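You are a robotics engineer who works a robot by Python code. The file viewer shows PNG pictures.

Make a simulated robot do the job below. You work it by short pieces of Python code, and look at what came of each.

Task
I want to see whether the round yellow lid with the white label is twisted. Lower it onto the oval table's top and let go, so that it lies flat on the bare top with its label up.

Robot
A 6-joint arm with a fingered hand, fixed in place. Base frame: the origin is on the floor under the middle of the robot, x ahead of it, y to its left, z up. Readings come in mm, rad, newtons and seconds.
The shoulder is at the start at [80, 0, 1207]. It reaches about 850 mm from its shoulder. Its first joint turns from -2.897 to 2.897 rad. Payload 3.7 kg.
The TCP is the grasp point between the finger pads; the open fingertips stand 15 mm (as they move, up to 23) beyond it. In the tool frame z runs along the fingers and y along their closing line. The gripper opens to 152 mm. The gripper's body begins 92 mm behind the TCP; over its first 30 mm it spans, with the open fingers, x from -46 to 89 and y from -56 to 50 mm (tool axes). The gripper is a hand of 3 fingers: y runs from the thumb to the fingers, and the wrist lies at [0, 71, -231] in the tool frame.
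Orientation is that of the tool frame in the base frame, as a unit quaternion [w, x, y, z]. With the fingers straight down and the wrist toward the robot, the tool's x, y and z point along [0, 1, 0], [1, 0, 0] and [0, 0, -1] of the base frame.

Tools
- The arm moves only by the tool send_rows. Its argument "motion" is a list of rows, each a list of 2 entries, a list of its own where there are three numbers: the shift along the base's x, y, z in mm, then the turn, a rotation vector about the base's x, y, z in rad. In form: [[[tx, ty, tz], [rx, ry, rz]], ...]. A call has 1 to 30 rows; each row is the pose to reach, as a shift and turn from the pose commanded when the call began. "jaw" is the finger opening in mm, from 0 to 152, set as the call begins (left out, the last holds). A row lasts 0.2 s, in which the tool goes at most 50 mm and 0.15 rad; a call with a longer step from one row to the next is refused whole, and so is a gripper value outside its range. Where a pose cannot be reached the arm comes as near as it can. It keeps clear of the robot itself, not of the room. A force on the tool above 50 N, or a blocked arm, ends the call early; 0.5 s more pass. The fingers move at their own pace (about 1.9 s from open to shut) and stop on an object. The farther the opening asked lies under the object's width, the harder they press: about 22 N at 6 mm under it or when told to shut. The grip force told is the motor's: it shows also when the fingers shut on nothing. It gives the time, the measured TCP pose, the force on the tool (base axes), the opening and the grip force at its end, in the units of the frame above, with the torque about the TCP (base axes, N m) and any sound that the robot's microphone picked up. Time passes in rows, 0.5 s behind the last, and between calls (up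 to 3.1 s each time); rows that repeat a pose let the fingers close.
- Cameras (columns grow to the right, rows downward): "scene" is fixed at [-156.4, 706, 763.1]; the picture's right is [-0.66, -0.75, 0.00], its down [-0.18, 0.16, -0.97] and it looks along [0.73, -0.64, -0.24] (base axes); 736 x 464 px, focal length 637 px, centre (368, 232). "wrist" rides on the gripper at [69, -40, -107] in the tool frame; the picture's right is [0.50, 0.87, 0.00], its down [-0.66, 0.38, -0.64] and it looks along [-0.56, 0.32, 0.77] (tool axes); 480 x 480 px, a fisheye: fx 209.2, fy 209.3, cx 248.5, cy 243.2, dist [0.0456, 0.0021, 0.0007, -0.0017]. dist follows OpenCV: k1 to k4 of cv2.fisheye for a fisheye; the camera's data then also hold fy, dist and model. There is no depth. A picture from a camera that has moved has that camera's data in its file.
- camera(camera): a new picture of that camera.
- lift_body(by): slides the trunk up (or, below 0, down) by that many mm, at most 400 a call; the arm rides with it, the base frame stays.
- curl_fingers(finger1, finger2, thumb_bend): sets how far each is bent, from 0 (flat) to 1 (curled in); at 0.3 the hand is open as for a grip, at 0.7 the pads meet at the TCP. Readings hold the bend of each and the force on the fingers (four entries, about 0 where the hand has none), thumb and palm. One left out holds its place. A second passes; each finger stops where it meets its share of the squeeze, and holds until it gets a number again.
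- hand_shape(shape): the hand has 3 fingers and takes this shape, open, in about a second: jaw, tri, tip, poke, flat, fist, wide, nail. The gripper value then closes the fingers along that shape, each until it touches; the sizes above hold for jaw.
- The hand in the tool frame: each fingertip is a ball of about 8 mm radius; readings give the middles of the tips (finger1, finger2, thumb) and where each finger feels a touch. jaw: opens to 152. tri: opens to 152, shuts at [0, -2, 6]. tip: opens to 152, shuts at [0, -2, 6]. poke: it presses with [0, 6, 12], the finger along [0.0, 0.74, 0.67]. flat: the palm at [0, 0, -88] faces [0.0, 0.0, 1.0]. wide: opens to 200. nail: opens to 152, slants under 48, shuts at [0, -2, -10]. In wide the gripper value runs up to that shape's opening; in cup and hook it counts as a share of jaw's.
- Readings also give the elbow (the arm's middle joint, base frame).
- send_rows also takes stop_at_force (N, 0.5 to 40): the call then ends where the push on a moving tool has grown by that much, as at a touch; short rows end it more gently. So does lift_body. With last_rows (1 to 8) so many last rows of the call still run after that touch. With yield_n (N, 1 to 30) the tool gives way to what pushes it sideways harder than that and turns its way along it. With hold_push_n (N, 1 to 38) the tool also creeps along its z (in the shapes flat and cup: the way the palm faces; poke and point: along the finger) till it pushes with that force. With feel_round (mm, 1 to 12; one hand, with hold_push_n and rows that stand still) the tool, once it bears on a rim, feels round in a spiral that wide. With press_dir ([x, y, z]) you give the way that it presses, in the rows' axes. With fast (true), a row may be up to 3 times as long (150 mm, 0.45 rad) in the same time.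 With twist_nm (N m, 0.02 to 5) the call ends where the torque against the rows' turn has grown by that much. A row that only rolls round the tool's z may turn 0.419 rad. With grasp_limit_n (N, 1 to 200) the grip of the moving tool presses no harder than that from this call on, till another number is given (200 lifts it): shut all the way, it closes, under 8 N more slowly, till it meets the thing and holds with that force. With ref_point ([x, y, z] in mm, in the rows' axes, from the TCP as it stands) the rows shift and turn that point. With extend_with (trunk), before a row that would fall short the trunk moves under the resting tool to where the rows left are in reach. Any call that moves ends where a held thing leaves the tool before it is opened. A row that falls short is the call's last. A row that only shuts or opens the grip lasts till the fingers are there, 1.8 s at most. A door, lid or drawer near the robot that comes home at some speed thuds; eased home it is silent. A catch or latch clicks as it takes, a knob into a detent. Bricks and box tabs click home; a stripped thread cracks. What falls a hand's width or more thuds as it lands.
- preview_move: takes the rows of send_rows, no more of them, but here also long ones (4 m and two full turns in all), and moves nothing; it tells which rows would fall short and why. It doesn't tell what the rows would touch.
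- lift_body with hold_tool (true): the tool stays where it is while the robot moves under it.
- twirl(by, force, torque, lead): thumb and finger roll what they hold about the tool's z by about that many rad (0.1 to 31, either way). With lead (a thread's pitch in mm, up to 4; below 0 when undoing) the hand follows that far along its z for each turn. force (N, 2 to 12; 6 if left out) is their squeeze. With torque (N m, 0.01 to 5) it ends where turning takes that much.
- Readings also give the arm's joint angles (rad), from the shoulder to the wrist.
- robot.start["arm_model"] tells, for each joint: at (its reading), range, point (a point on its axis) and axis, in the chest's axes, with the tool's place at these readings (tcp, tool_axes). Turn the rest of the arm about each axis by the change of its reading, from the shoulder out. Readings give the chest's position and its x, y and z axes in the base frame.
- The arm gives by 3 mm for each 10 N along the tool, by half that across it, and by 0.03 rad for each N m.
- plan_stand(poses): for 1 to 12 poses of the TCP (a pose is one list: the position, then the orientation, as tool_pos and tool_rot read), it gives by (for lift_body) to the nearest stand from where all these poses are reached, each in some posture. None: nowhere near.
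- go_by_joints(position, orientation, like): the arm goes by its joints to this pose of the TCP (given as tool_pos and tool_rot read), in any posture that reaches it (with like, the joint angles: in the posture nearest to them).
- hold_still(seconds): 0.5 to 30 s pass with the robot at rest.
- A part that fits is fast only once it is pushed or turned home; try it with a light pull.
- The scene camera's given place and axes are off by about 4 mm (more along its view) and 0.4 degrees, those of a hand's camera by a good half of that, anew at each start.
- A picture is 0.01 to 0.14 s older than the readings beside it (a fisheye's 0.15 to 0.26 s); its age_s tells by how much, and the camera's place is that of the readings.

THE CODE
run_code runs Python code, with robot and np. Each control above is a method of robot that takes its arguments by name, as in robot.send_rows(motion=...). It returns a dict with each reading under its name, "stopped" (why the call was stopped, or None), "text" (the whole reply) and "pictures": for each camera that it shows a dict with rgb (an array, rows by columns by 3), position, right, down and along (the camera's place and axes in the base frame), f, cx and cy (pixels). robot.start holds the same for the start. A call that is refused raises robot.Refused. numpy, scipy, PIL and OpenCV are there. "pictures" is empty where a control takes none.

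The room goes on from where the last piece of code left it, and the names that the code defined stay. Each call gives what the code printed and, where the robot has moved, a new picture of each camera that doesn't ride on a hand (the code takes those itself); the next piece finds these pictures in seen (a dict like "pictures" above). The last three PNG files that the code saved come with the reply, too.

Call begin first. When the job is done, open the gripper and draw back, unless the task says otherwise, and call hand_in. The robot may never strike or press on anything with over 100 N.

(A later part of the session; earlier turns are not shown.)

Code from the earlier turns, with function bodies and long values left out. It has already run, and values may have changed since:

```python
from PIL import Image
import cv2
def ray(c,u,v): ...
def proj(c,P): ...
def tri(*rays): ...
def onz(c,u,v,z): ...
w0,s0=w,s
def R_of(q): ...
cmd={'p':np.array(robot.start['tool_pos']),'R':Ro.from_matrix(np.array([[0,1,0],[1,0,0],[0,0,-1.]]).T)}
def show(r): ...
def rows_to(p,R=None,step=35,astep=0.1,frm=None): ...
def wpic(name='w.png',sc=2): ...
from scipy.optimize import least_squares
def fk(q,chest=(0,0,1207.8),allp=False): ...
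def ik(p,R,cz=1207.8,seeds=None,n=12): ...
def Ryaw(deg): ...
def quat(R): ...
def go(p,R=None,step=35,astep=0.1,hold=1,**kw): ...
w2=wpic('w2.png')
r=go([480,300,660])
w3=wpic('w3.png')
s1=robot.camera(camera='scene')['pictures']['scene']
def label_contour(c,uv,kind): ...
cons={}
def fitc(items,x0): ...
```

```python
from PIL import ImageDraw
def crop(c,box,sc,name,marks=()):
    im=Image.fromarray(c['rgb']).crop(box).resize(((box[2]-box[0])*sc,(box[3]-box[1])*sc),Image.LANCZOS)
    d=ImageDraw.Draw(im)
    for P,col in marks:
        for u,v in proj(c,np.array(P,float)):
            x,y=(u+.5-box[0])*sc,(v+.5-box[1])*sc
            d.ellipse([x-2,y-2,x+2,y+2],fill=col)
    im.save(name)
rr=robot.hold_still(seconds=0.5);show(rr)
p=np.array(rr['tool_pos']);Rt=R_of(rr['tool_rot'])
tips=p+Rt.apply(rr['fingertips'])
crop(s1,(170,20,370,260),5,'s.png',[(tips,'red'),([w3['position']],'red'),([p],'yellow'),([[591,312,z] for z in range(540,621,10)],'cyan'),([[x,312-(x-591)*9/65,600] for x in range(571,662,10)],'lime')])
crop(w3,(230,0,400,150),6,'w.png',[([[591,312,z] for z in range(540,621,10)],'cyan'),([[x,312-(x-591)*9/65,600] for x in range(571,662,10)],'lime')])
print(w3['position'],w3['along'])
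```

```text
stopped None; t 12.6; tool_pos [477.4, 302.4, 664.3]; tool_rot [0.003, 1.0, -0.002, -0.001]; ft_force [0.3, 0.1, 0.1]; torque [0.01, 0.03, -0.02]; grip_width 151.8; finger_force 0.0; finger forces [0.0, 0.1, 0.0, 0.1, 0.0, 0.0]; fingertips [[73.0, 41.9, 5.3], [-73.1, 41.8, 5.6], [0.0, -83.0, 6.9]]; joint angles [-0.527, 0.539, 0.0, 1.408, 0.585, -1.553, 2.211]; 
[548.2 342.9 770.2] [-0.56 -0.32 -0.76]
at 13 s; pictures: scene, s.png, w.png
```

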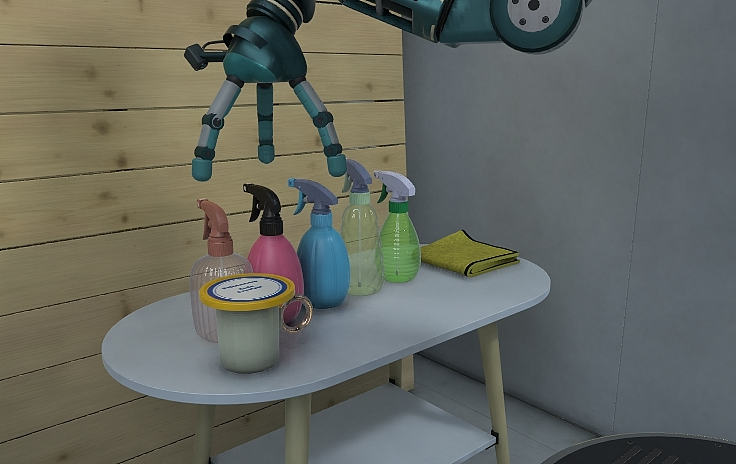

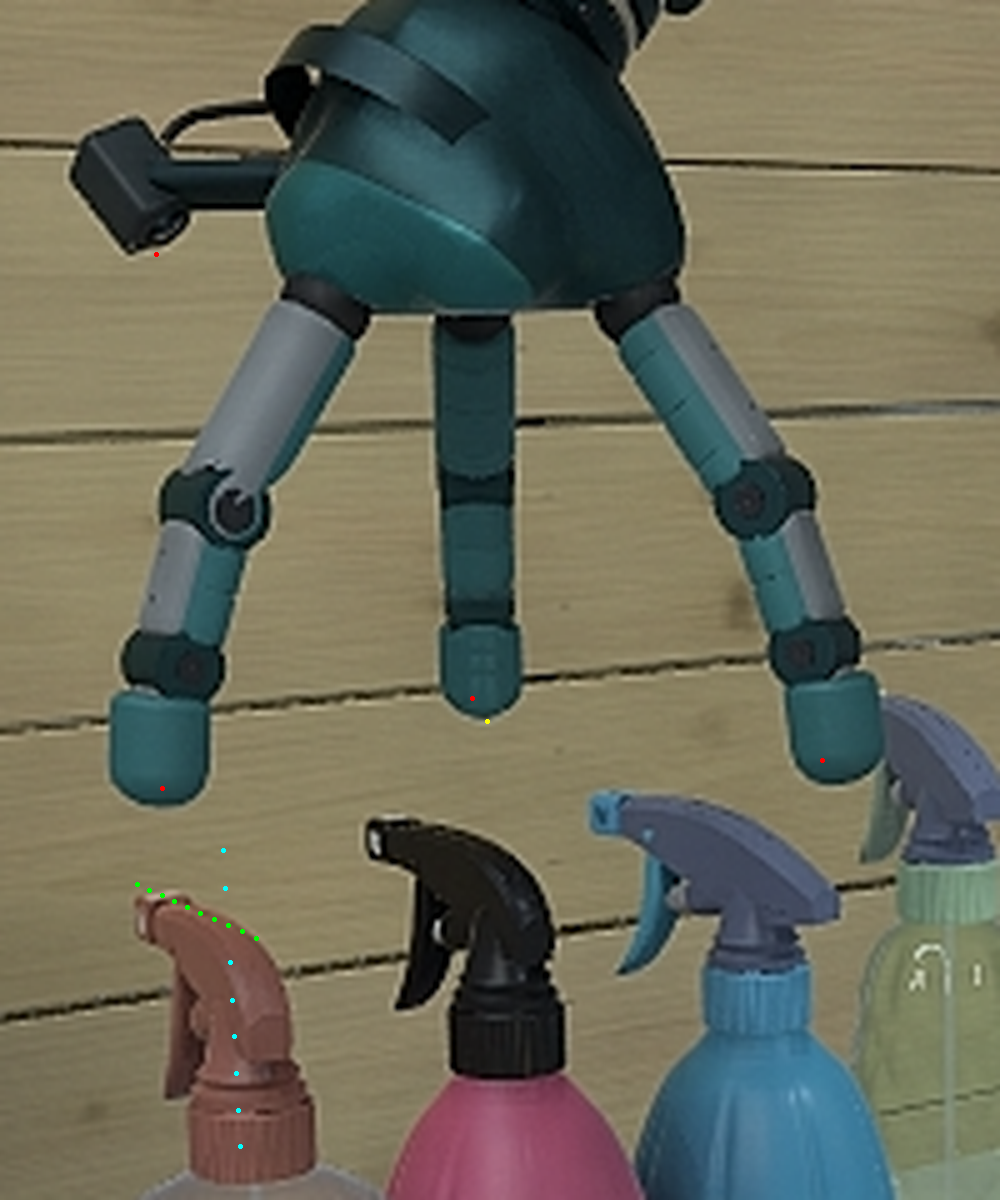

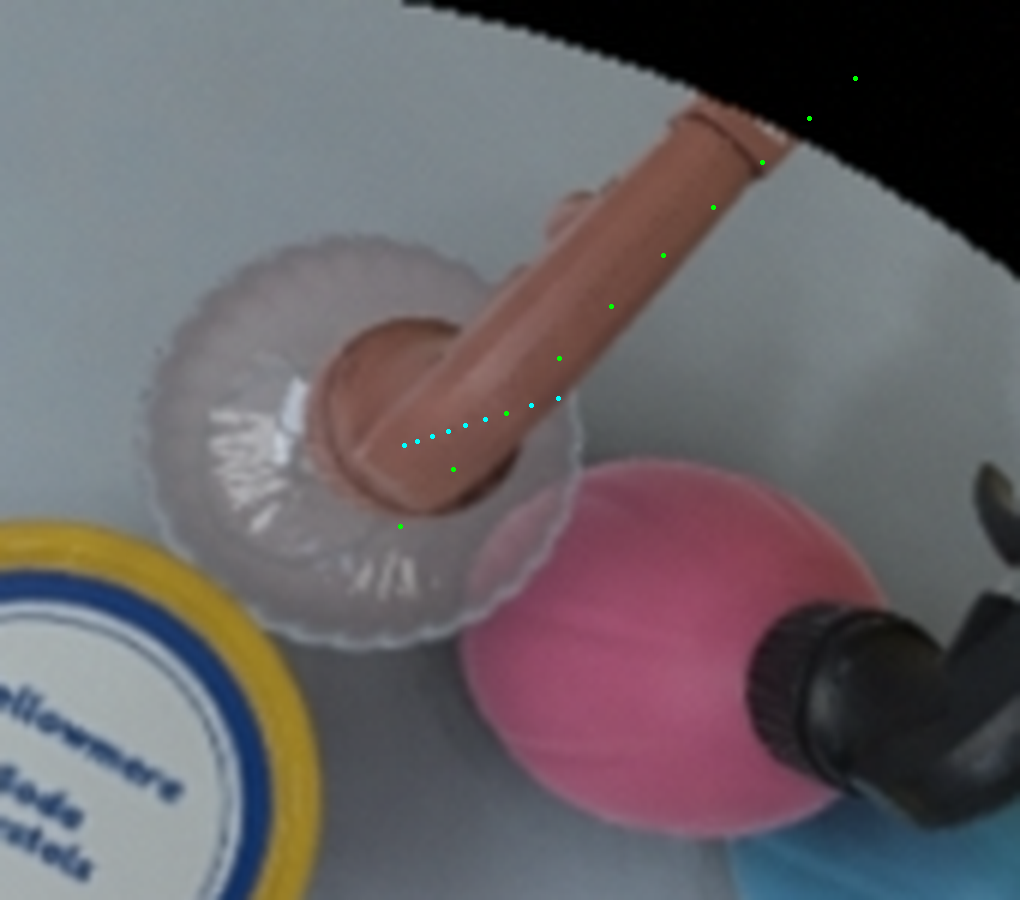

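```python
def top(c,z,x0=380,x1=780,y0=-330,y1=560,sc=1.0):
    xs=np.arange(x1,x0,-1/sc);ys=np.arange(y1,y0,-1/sc)
    X,Y=np.meshgrid(xs,ys,indexing='ij')
    uv=proj(c,np.c_[X.ravel(),Y.ravel(),np.full(X.size,z)]).astype(np.float32)
    im=cv2.remap(c['rgb'],uv[:,0].reshape(X.shape),uv[:,1].reshape(X.shape),cv2.INTER_CUBIC)
    im=np.ascontiguousarray(im)
    for x in range(int(np.ceil(x0/50))*50,x1,50):
        cv2.line(im,(0,int((x1-x)*sc)),(im.shape[1],int((x1-x)*sc)),(255,255,0),1); cv2.putText(im,str(x),(0,int((x1-x)*sc)-2),0,0.4,(255,0,0))
    for y in range(int(np.ceil(y0/100))*100,y1,100):
        cv2.line(im,(int((y1-y)*sc),0),(int((y1-y)*sc),im.shape[0]),(255,255,0),1); cv2.putText(im,str(y),(int((y1-y)*sc)+2,12),0,0.4,(255,0,0))
    return im
Image.fromarray(np.vstack([top(c,403,sc=1.1) for c in (w0,w2,s1)])).save('t.png')
```

```text
at 13 s; pictures: t.png
```

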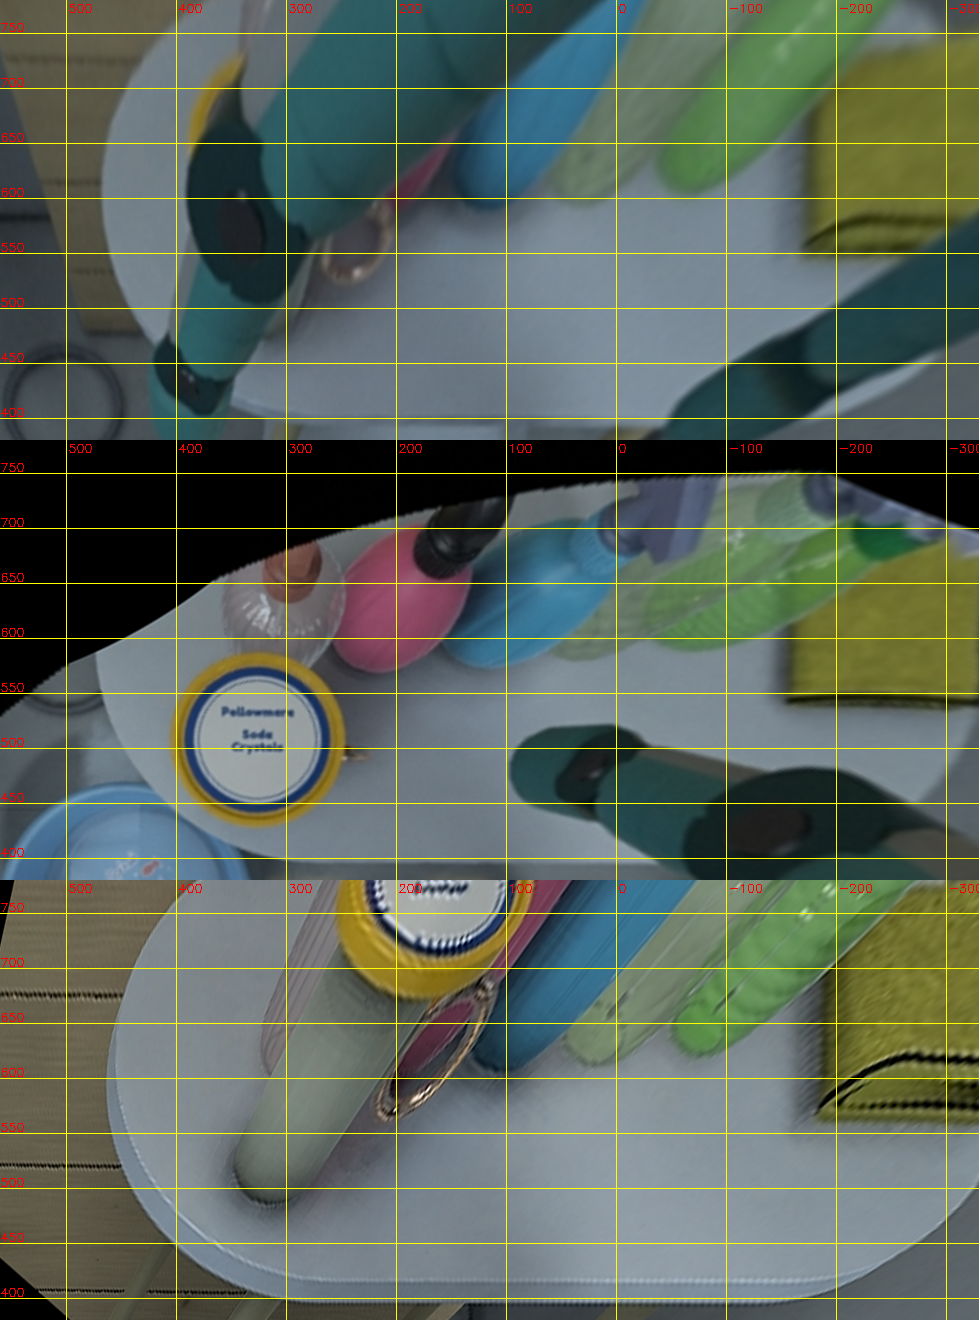

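```python
for yaw in (-120,-135,-150):
    for P in ([496.5,331.5,505],[496.5,331.5,580],[475,-80,417],[475,-80,580],[460,100,580]):
        print(yaw,P,[(cz,np.round(x[0],2).tolist()) for cz in (1107,1000,940,880) for x in [ik(np.array(P),Ryaw(yaw),cz,seeds=[np.array([-.4,.5,1.4,.4,-1.4,2.5])])] if x])
r=go([450,100,680],Ryaw(-120));w4=wpic('w4.png')
r=go([450,-60,670],Ryaw(-130));w5=wpic('w5.png')
Image.fromarray(np.vstack([top(c,410,sc=1.1) for c in (w4,w5)])).save('t.png')
```

```text
-120 [496.5, 331.5, 505] [(1107, [-0.62, 0.64, 0.61, 0.46, -0.64, 2.42]), (1000, [-0.62, 0.53, 1.22, 0.3, -1.12, 2.67]), (940, [-0.62, 0.56, 1.39, 0.28, -1.31, 2.73]), (880, [-0.62, 0.62, 1.52, 0.27, -1.49, 2.78])]
-120 [496.5, 331.5, 580] [(1107, [-0.62, 0.53, 1.09, 0.32, -1.0, 2.62]), (1000, [-0.62, 0.57, 1.43, 0.28, -1.36, 2.74]), (940, [-0.62, 0.64, 1.54, 0.27, -1.53, 2.79]), (880, [-0.62, 0.74, 1.61, 0.27, -1.69, 2.84])]
-120 [475, -80, 417] [(1107, [0.37, 0.47, 0.54, 0.82, -1.06, 1.28]), (1000, [0.37, 0.27, 1.31, 0.69, -1.48, 1.69]), (940, [0.37, 0.27, 1.54, 0.69, -1.66, 1.84]), (880, [0.37, 0.3, 1.72, 0.72, -1.82, 1.98])]
-120 [475, -80, 580] [(1107, [0.37, 0.27, 1.53, 0.69, -1.65, 1.83]), (1000, [0.37, 0.35, 1.82, 0.75, -1.93, 2.08])]
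-120 [460, 100, 580] [(1107, [-0.11, 0.15, 1.69, 0.55, -1.41, 2.24]), (1000, [-0.11, 0.25, 1.98, 0.55, -1.74, 2.44]), (940, [-0.11, 0.36, 2.09, 0.58, -1.92, 2.56])]
-135 [496.5, 331.5, 505] [(1107, [-0.66, 0.6, 0.67, 0.15, -0.59, 2.91]), (1000, [-0.66, 0.51, 1.25, 0.1, -1.07, 3.0])]
-135 [496.5, 331.5, 580] [(1107, [-0.66, 0.52, 1.13, 0.1, -0.95, 2.98])]
-135 [475, -80, 417] [(1107, [0.36, 0.36, 0.73, 0.81, -0.94, 1.55]), (1000, [0.36, 0.21, 1.39, 0.65, -1.33, 1.93]), (940, [0.36, 0.21, 1.62, 0.63, -1.51, 2.06]), (880, [0.36, 0.26, 1.79, 0.63, -1.69, 2.19])]
-135 [475, -80, 580] [(1107, [0.36, 0.21, 1.6, 0.63, -1.5, 2.05]), (1000, [0.36, 0.31, 1.89, 0.65, -1.81, 2.28]), (940, [0.36, 0.41, 2.0, 0.69, -1.97, 2.41])]
-135 [460, 100, 580] [(1107, [-0.15, 0.11, 1.74, 0.41, -1.28, 2.5]), (1000, [-0.15, 0.22, 2.03, 0.39, -1.65, 2.66]), (940, [-0.15, 0.33, 2.14, 0.41, -1.85, 2.75])]
-150 [496.5, 331.5, 505] []
-150 [496.5, 331.5, 580] []
-150 [475, -80, 417] [(1107, [0.33, 0.29, 0.85, 0.75, -0.79, 1.83]), (1000, [0.33, 0.16, 1.46, 0.55, -1.18, 2.19]), (940, [0.33, 0.17, 1.68, 0.52, -1.37, 2.31]), (880, [0.33, 0.21, 1.85, 0.51, -1.56, 2.41])]
-150 [475, -80, 580] [(1107, [0.33, 0.17, 1.67, 0.52, -1.36, 2.3]), (1000, [0.33, 0.27, 1.95, 0.51, -1.7, 2.49]), (940, [0.33, 0.37, 2.06, 0.54, -1.88, 2.6])]
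-150 [460, 100, 580] [(1107, [-0.2, 0.09, 1.77, 0.22, -1.19, 2.81]), (1000, [-0.2, 0.19, 2.06, 0.21, -1.58, 2.89]), (940, [-0.2, 0.31, 2.17, 0.21, -1.8, 2.94])]
stopped None; t 14.5; tool_pos [449.0, 104.3, 685.7]; tool_rot [0.002, 0.965, -0.261, 0.0]; ft_force [0.5, -0.1, 0.3]; torque [0.0, 0.02, 0.0]; grip_width 151.8; finger_force 0.1; finger forces [0.0, 0.0, 0.0, 0.1, 0.0, 0.0]; fingertips [[73.0, 41.9, 5.3], [-73.1, 41.8, 5.6], [0.0, -83.0, 6.9]]; joint angles [-0.127, 0.218, 0.0, 2.019, 0.539, -1.738, 2.457]; 
stopped None; t 16.4; tool_pos [448.9, -58.9, 674.1]; tool_rot [0.0, 0.939, -0.343, -0.002]; ft_force [-0.2, 0.8, -0.3]; torque [0.02, 0.02, 0.01]; grip_width 151.8; finger_force 0.0; finger forces [0.0, 0.0, 0.1, 0.0, 0.0, 0.0]; fingertips [[73.0, 41.9, 5.3], [-73.1, 41.8, 5.6], [0.0, -83.0, 6.9]]; joint angles [0.332, 0.22, 0.0, 1.967, 0.668, -1.831, 2.236];
at 17 s; pictures: scene, w4.png, w5.png, t.png
```

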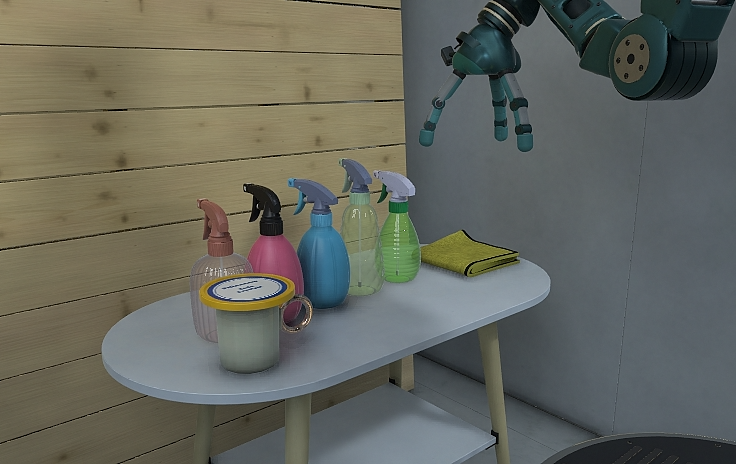

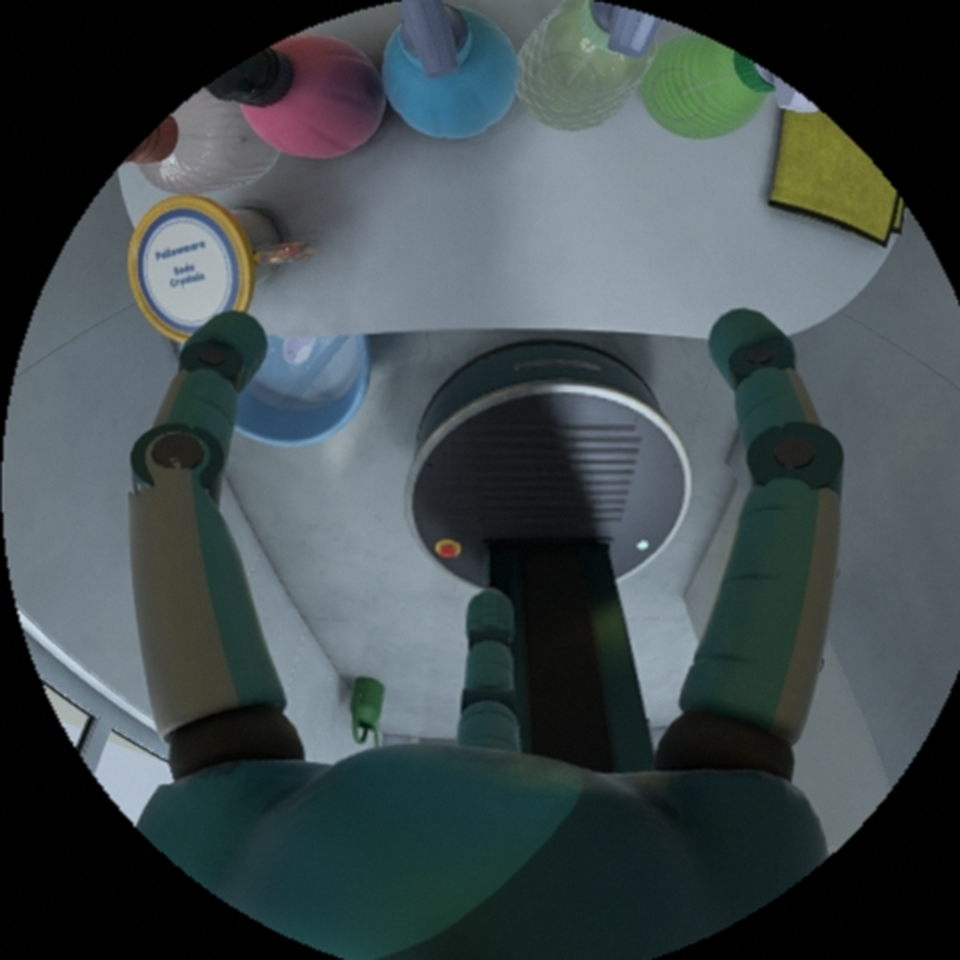

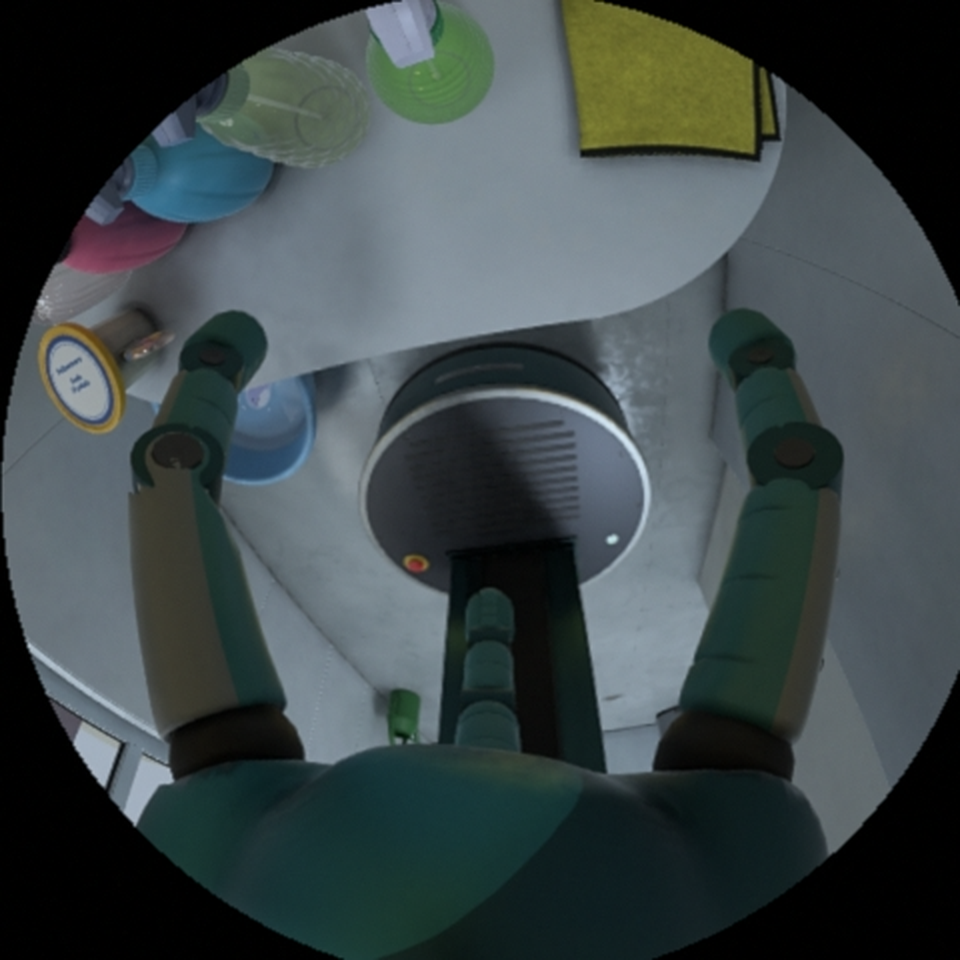

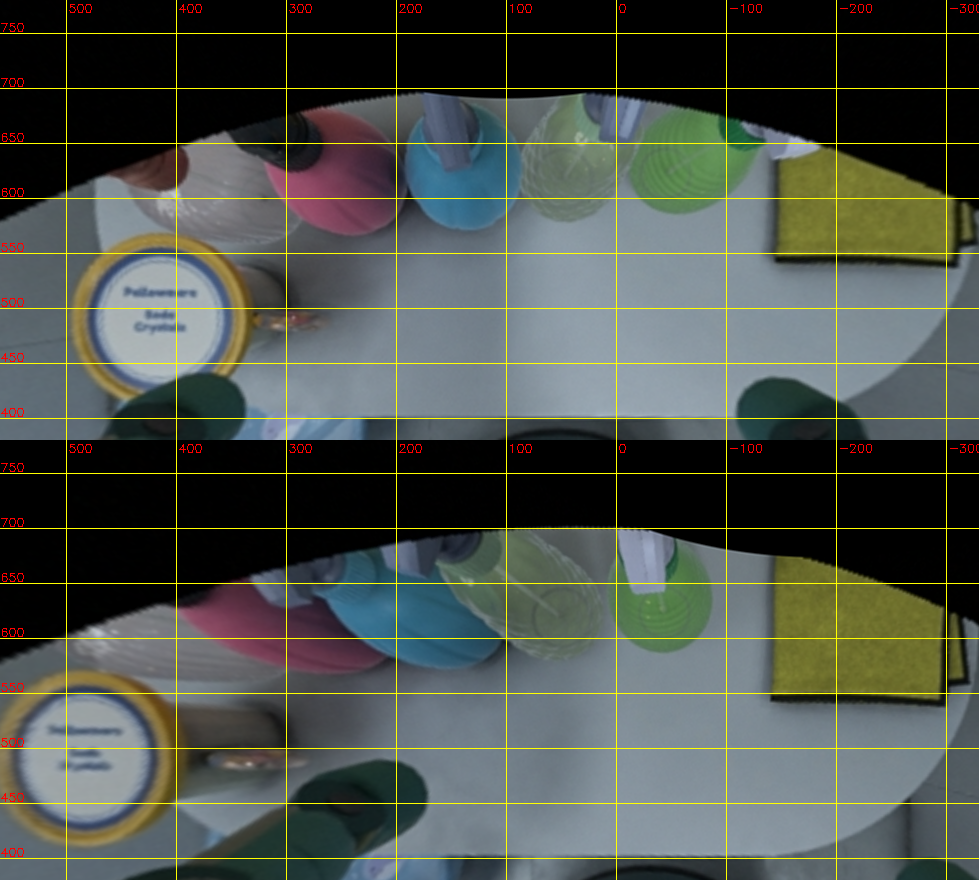

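```python
def sync():
    r=robot.hold_still(seconds=0.5)
    cmd['p']=np.array(r['tool_pos']);cmd['R']=R_of(r['tool_rot']);return r
sync()
r=go([470,150,680],Ryaw(-122))
r=go([496,331,680],Ryaw(-122))
r=robot.lift_body(by=-70,hold_tool=True);show(r);print(r['chest position'])
for j in (140,124,114,104,134):
    r=robot.send_rows(motion=[[[0,0,0],[0,0,0]]]*4,jaw=j);print(j,r['grip_width'],r['fingertips'],r['bend'])
    if j==114:
        sc=robot.camera(camera='scene')['pictures']['scene'];crop(sc,(170,20,370,220),5,'s.png',[(np.array(r['tool_pos'])+R_of(r['tool_rot']).apply(r['fingertips']),'red')])
show(r)
w6=wpic('w6.png')
```

```text
stopped None; t 19.2; tool_pos [468.1, 149.9, 676.3]; tool_rot [0.002, 0.961, -0.277, 0.001]; ft_force [0.0, 0.3, -0.1]; torque [0.0, 0.02, 0.02]; grip_width 151.8; finger_force 0.1; finger forces [0.0, 0.0, 0.0, 0.0, 0.0, 0.1]; fingertips [[73.0, 41.9, 5.3], [-73.1, 41.8, 5.6], [0.0, -83.0, 6.9]]; joint angles [-0.251, 0.276, 0.0, 1.899, 0.456, -1.62, 2.538]; 
stopped None; t 21.0; tool_pos [495.4, 332.4, 675.9]; tool_rot [0.002, 0.961, -0.277, 0.001]; ft_force [-0.2, 0.2, 0.2]; torque [0.0, -0.01, 0.03]; grip_width 151.8; finger_force 0.0; finger forces [0.1, 0.0, 0.1, 0.1, 0.0, 0.1]; fingertips [[73.0, 41.9, 5.3], [-73.1, 41.8, 5.6], [0.0, -83.0, 6.9]]; joint angles [-0.625, 0.56, 0.0, 1.415, 0.248, -1.323, 2.779]; 
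stopped None; t 22.8; tool_pos [496.6, 331.2, 677.4]; tool_rot [0.001, 0.961, -0.277, 0.002]; ft_force [-0.6, 0.5, 0.0]; torque [0.01, 0.02, -0.02]; grip_width 151.8; finger_force 0.1; finger forces [0.0, 0.0, 0.0, 0.0, 0.0, 0.0]; fingertips [[73.0, 41.9, 5.3], [-73.1, 41.8, 5.6], [0.0, -83.0, 6.9]]; joint angles [-0.625, 0.642, 0.0, 1.55, 0.241, -1.531, 2.831]; 
[0.8, 0.3, 1036.3]
140 137.9 [[67.5, 38.9, 5.2], [-67.0, 38.5, 6.5], [-0.2, -78.4, 6.1]] [0.33, 0.33, 0.34]
124 121.8 [[60.9, 34.6, 5.6], [-60.1, 34.9, 6.7], [-0.2, -69.9, 5.7]] [0.37, 0.37, 0.39]
114 112.1 [[55.9, 31.7, 5.7], [-56.0, 32.6, 6.0], [0.4, -64.8, 6.0]] [0.4, 0.4, 0.41]
104 103.4 [[51.6, 30.0, 5.5], [-52.2, 30.2, 6.6], [-0.1, -59.9, 6.3]] [0.43, 0.43, 0.43]
134 134.2 [[64.8, 37.0, 7.1], [-64.8, 37.9, 5.4], [0.6, -75.7, 5.7]] [0.35, 0.35, 0.35]
stopped None; t 30.7; tool_pos [496.2, 331.8, 675.9]; tool_rot [0.001, 0.961, -0.277, 0.002]; ft_force [0.4, 0.2, -0.2]; torque [0.0, 0.01, 0.0]; grip_width 134.2; finger_force 0.1; finger forces [0.0, 0.0, 0.1, 0.1, 0.1, 0.1]; fingertips [[64.8, 37.0, 7.1], [-64.8, 37.9, 5.4], [0.6, -75.7, 5.7]]; joint angles [-0.625, 0.642, 0.0, 1.548, 0.241, -1.531, 2.829];
at 31 s; pictures: scene, s.png, w6.png
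```

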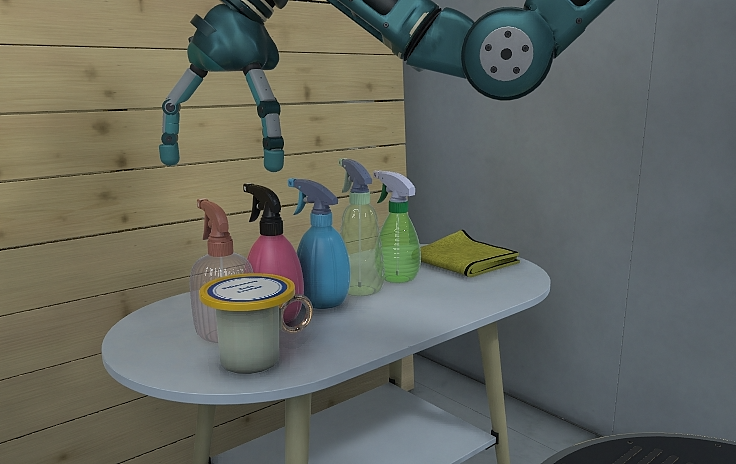

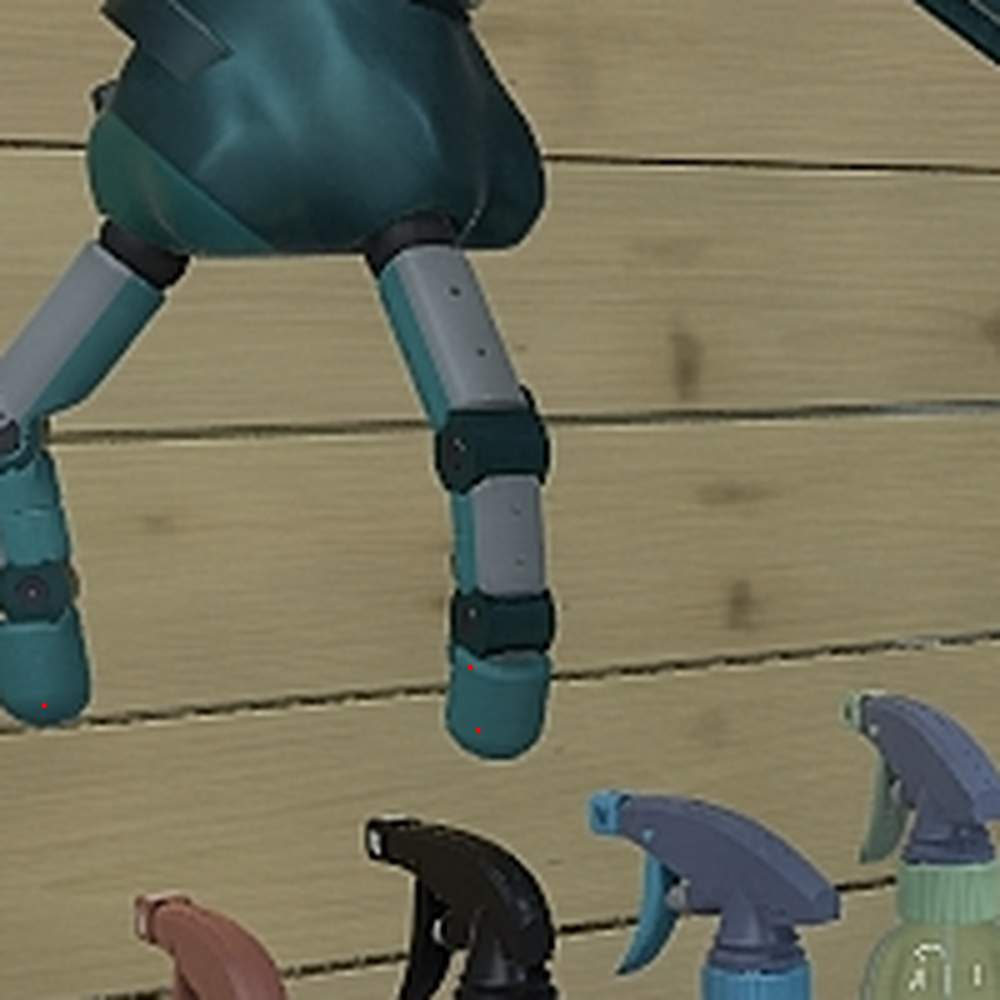

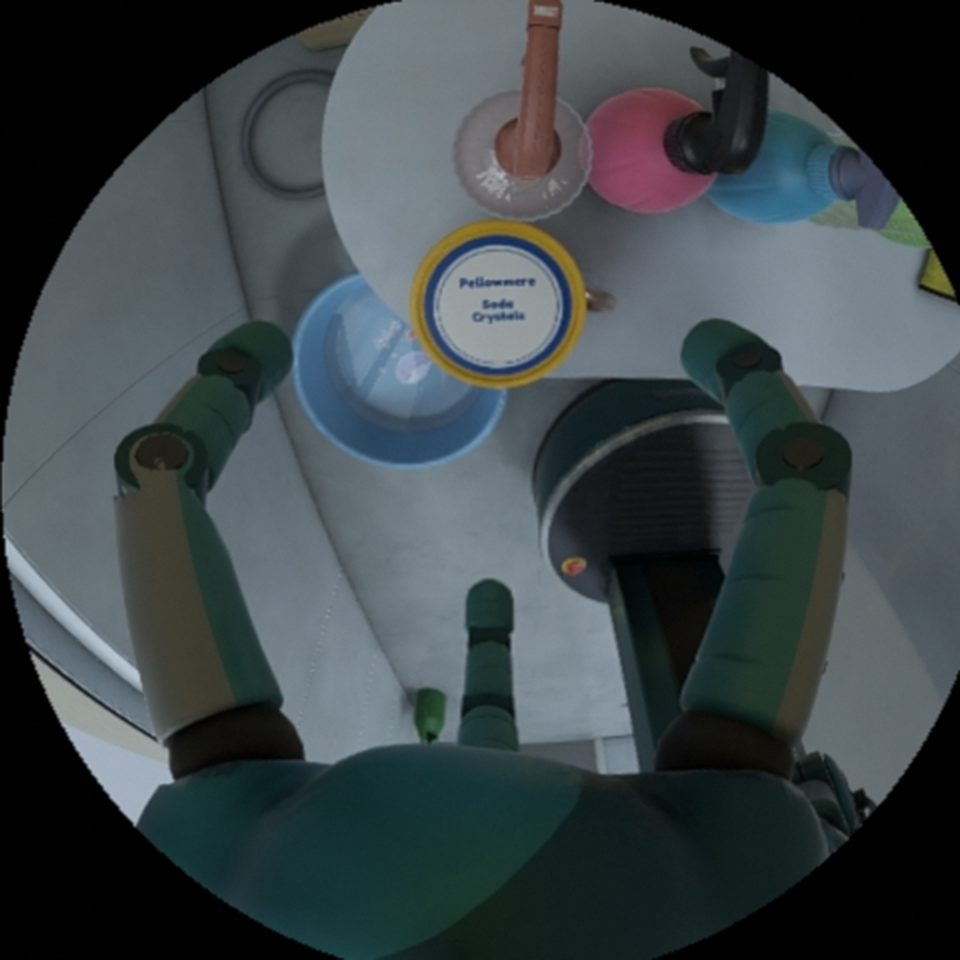

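```python
def lidcon(c,P):
    im=cv2.resize(c['rgb'],None,fx=4,fy=4,interpolation=cv2.INTER_CUBIC).astype(float)
    Rr,G,B=im[...,0],im[...,1],im[...,2]
    m=(((Rr+G)/2-B>45)&(Rr>G)&(G>0.6*Rr)).astype(np.uint8)
    a=np.linspace(0,2*np.pi,60)
    poly=proj(c,np.c_[P[0]+68*np.cos(a),P[1]+68*np.sin(a),np.full(60,P[2])])
    box=np.zeros_like(m);cv2.fillPoly(box,[((poly+.5)*4).astype(np.int32)],1);m*=box
    cs,h=cv2.findContours(m,cv2.RETR_CCOMP,cv2.CHAIN_APPROX_NONE)
    o=sorted(cs,key=cv2.contourArea)[::-1]
    return [(x[:,0,:]+0.5)/4-0.5 for x in o[:2]]
L=np.array([496.5,331.5,508.5])
sync()
r=go([496.5,331.5,610],Ryaw(-122),step=20);w7=wpic('w7.png')
r=go([496.5,331.5,560],step=15,stop_at_force=5);w8=wpic('w8.png')
V={'w2':w2,'w3':w3,'w6':w6,'w7':w7,'w8':w8}
C={n:lidcon(c,L) for n,c in V.items()}
for names in (['w2','w3','w6','w7','w8'],['w6','w7','w8'],['w2','w8']):
    for k in (0,1): print(names,k,fitc([(V[n],C[n][k]) for n in names],[496,331,508,55]))
```

```text
stopped None; t 32.9; tool_pos [498.2, 333.5, 610.0]; tool_rot [0.0, 0.962, -0.274, -0.005]; ft_force [0.6, -0.7, 0.0]; torque [0.0, 0.01, -0.01]; grip_width 134.2; finger_force 0.1; finger forces [0.1, 0.1, 0.1, 0.0, 0.0, 0.0]; fingertips [[64.8, 37.0, 7.1], [-64.8, 37.9, 5.4], [0.6, -75.7, 5.7]]; joint angles [-0.62, 0.576, 0.0, 1.403, 0.264, -1.333, 2.772]; 
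stopped None; t 35.8; tool_pos [499.0, 332.3, 559.4]; tool_rot [0.0, 0.962, -0.274, -0.004]; ft_force [0.0, -0.6, 0.9]; torque [-0.02, 0.02, 0.0]; grip_width 134.2; finger_force 0.1; finger forces [0.0, 0.0, 0.0, 0.0, 0.1, 0.0]; fingertips [[64.8, 37.0, 7.1], [-64.8, 37.9, 5.4], [0.6, -75.7, 5.7]]; joint angles [-0.616, 0.543, 0.0, 1.269, 0.281, -1.171, 2.719]; 
['w2', 'w3', 'w6', 'w7', 'w8'] 0 (array([497.17, 331.33, 505.91,  58.84]), np.float64(0.7534903387996134))
['w2', 'w3', 'w6', 'w7', 'w8'] 1 (array([496.85, 331.66, 505.89,  50.66]), np.float64(0.5932659299337775))
['w6', 'w7', 'w8'] 0 (array([499.71, 331.28, 511.24,  57.45]), np.float64(0.48157945307961014))
['w6', 'w7', 'w8'] 1 (array([498.49, 331.62, 509.23,  50.  ]), np.float64(0.35356188147040496))
['w2', 'w8'] 0 (array([497.19, 331.47, 506.48,  58.99]), np.float64(0.7016104302971538))
['w2', 'w8'] 1 (array([496.88, 331.65, 506.41,  50.68]), np.float64(0.5214585248534422))
at 36 s; pictures: scene, w7.png, w8.png
```

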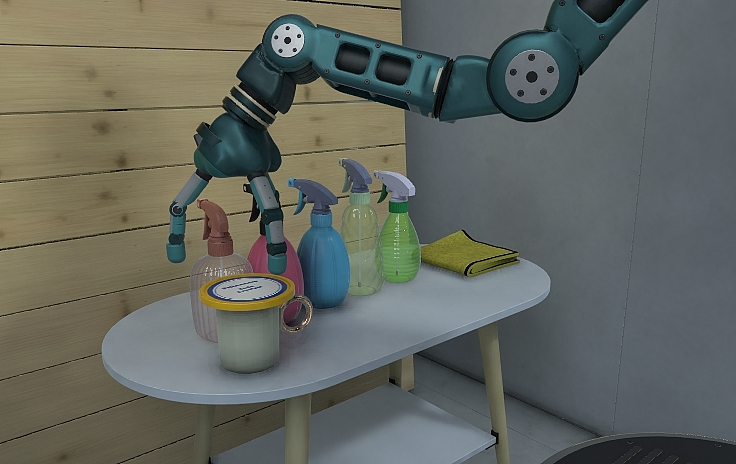

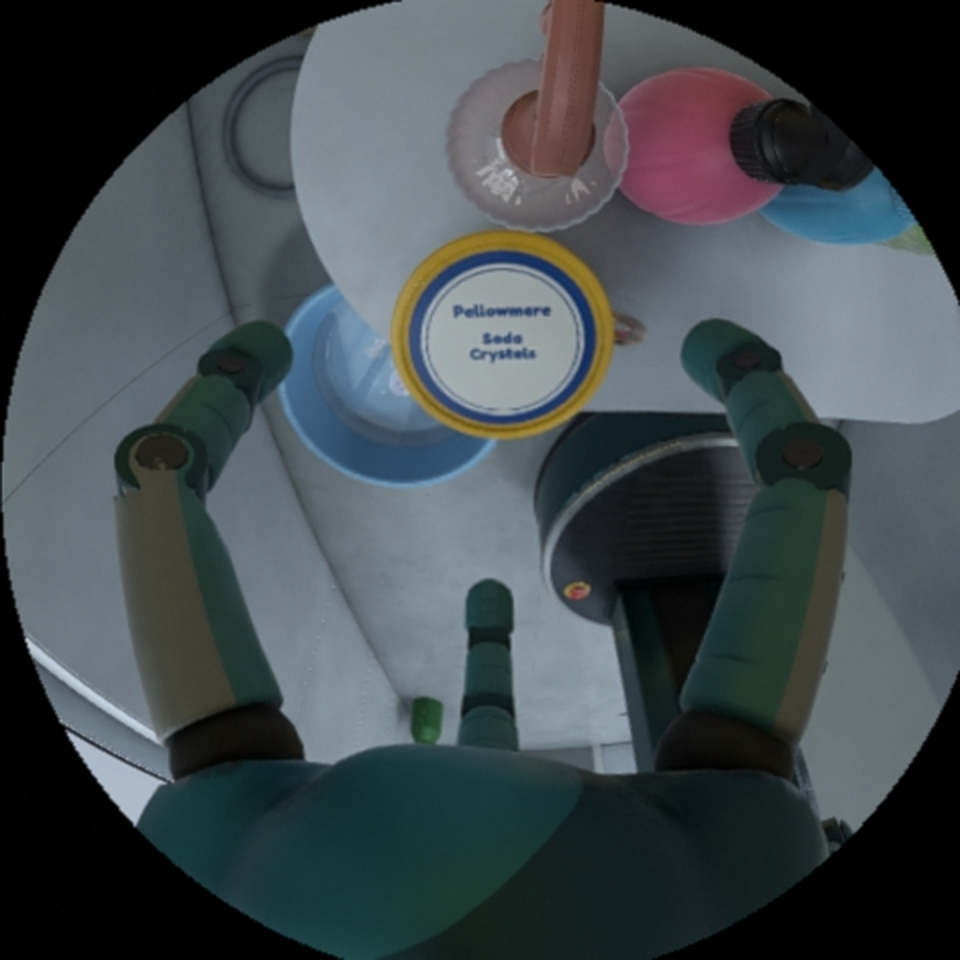

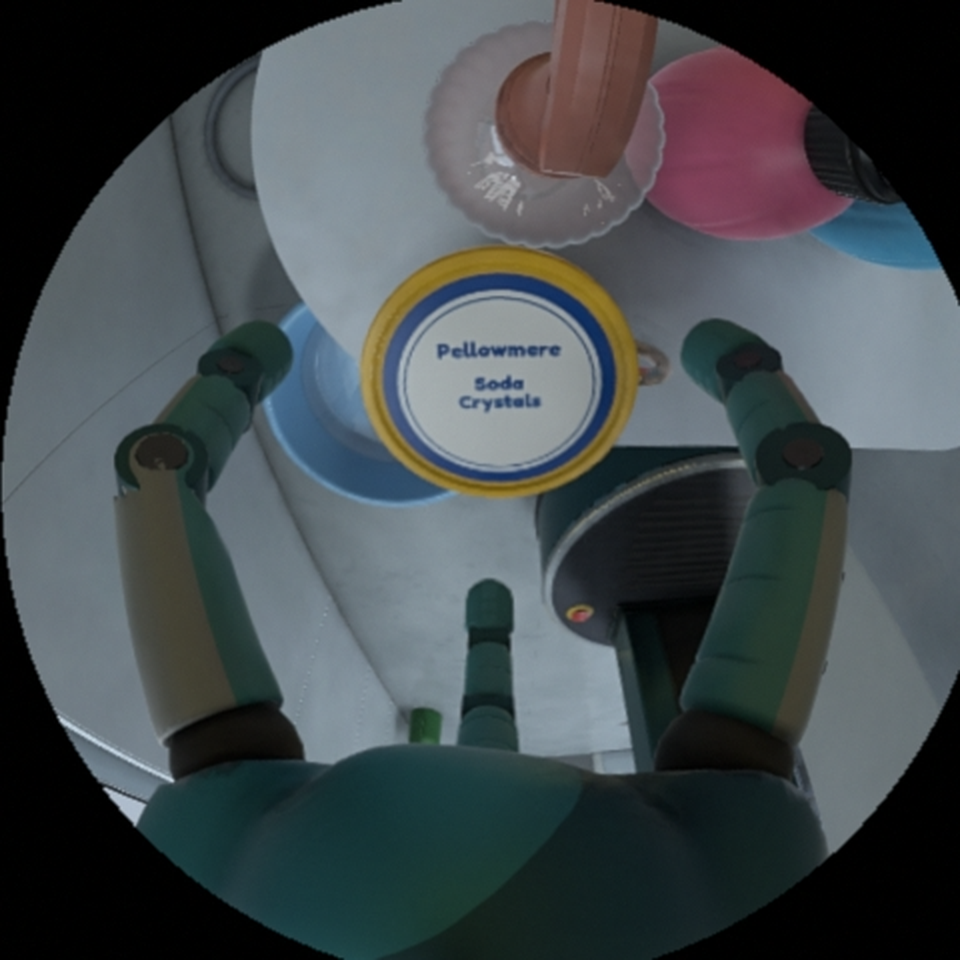

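```python
r=robot.send_rows(motion=[[[0,0,0],[0,0,0]]]*6,jaw=54);show(r)
sync()
r=go([497.5,329.5,533],Ryaw(-122),step=8,stop_at_force=3)
r=sync();show(r)
w9=wpic('w9.png')
r=robot.send_rows(motion=[[[0,0,-0.7*i],[0,0,0]] for i in range(1,27)],stop_at_force=1.5);print(r['text'])
r=robot.hold_still(seconds=0.5);show(r)
print(np.array(r['tool_pos'])+R_of(r['tool_rot']).apply(r['fingertips']))
sc=robot.camera(camera='scene')['pictures']['scene'];crop(sc,(170,210,330,390),6,'s.png')
```

```text
stopped None; t 39.3; tool_pos [498.9, 332.4, 559.6]; tool_rot [0.0, 0.962, -0.274, -0.004]; ft_force [-0.1, 0.0, 1.2]; torque [0.02, -0.03, 0.03]; grip_width 52.5; finger_force 0.0; finger forces [0.0, 0.0, 0.0, 0.1, 0.0, 0.0]; fingertips [[30.6, 18.2, 6.2], [-30.6, 16.6, 6.7], [-0.4, -35.4, 6.2]]; joint angles [-0.616, 0.543, 0.0, 1.271, 0.281, -1.171, 2.719]; 
stopped None; t 41.3; tool_pos [496.1, 329.1, 533.4]; tool_rot [-0.002, 0.96, -0.279, 0.003]; ft_force [-0.6, 0.4, -0.4]; torque [0.01, 0.0, -0.04]; grip_width 52.4; finger_force 0.1; finger forces [0.0, 0.0, 0.1, 0.0, 0.0, 0.0]; fingertips [[30.6, 18.2, 6.2], [-30.6, 16.6, 6.7], [-0.4, -35.4, 6.2]]; joint angles [-0.62, 0.517, 0.0, 1.216, 0.279, -1.084, 2.704]; 
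stopped None; t 41.8; tool_pos [496.0, 329.2, 533.6]; tool_rot [-0.002, 0.96, -0.279, 0.003]; ft_force [-0.6, -0.8, 0.9]; torque [0.01, 0.0, -0.01]; grip_width 52.4; finger_force 0.0; finger forces [0.0, 0.0, 0.0, 0.0, 0.0, 0.0]; fingertips [[30.6, 18.2, 6.2], [-30.6, 16.6, 6.7], [-0.4, -35.4, 6.2]]; joint angles [-0.62, 0.515, 0.0, 1.216, 0.278, -1.084, 2.704]; 
t: 46.0
tool_pos: [495.8, 326.2, 526.0]
tool_rot: [-0.002, 0.96, -0.279, 0.003]
ft_force: [-1.1, 0.2, 0.3]
torque: [-0.03, 0.02, 0.01]
grip_width: 52.9
finger_force: 0.1
shape: jaw
bend: [0.56, 0.56, 0.56]
finger forces: [0.1, 0.1, 0.1, 0.1, 0.0, 0.1]
fingertips: [[30.6, 18.2, 6.2], [-31.1, 17.3, 6.2], [-0.4, -35.4, 6.2]]
joint angles: [-0.616, 0.511, 0.0, 1.192, 0.284, -1.058, 2.691]
elbow: [243.8, 115.1, 757.3]
joints allow a turn about the tool's z of: [0.175, -1.222]
trunk travel left (down, up): [-397.0, 443.0]
chest position: [0.7, 0.2, 1036.4]
chest axes: [[1.0, 0.0, 0.0001], [0.0, 1.0, 0.0], [-0.0001, 0.0, 1.0]]
stopped in row 16: the force on the tool changed by as much as was asked; the commanded pose now lies on the row's line, as far along as the tool got
stopped None; t 46.5; tool_pos [495.8, 326.2, 525.9]; tool_rot [-0.002, 0.961, -0.278, 0.003]; ft_force [0.2, 0.1, 0.5]; torque [-0.01, -0.01, 0.01]; grip_width 52.9; finger_force 0.1; finger forces [0.1, 0.3, 0.1, 0.0, 0.0, 0.1]; fingertips [[30.6, 18.2, 6.2], [-31.1, 17.3, 6.2], [-0.4, -35.4, 6.2]]; joint angles [-0.616, 0.511, 0.0, 1.192, 0.284, -1.058, 2.693]; 
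[[512.   294.49 519.74]
 [460.31 328.19 519.46]
 [514.4  356.36 519.89]]
at 46 s; pictures: scene, w9.png, s.png
```

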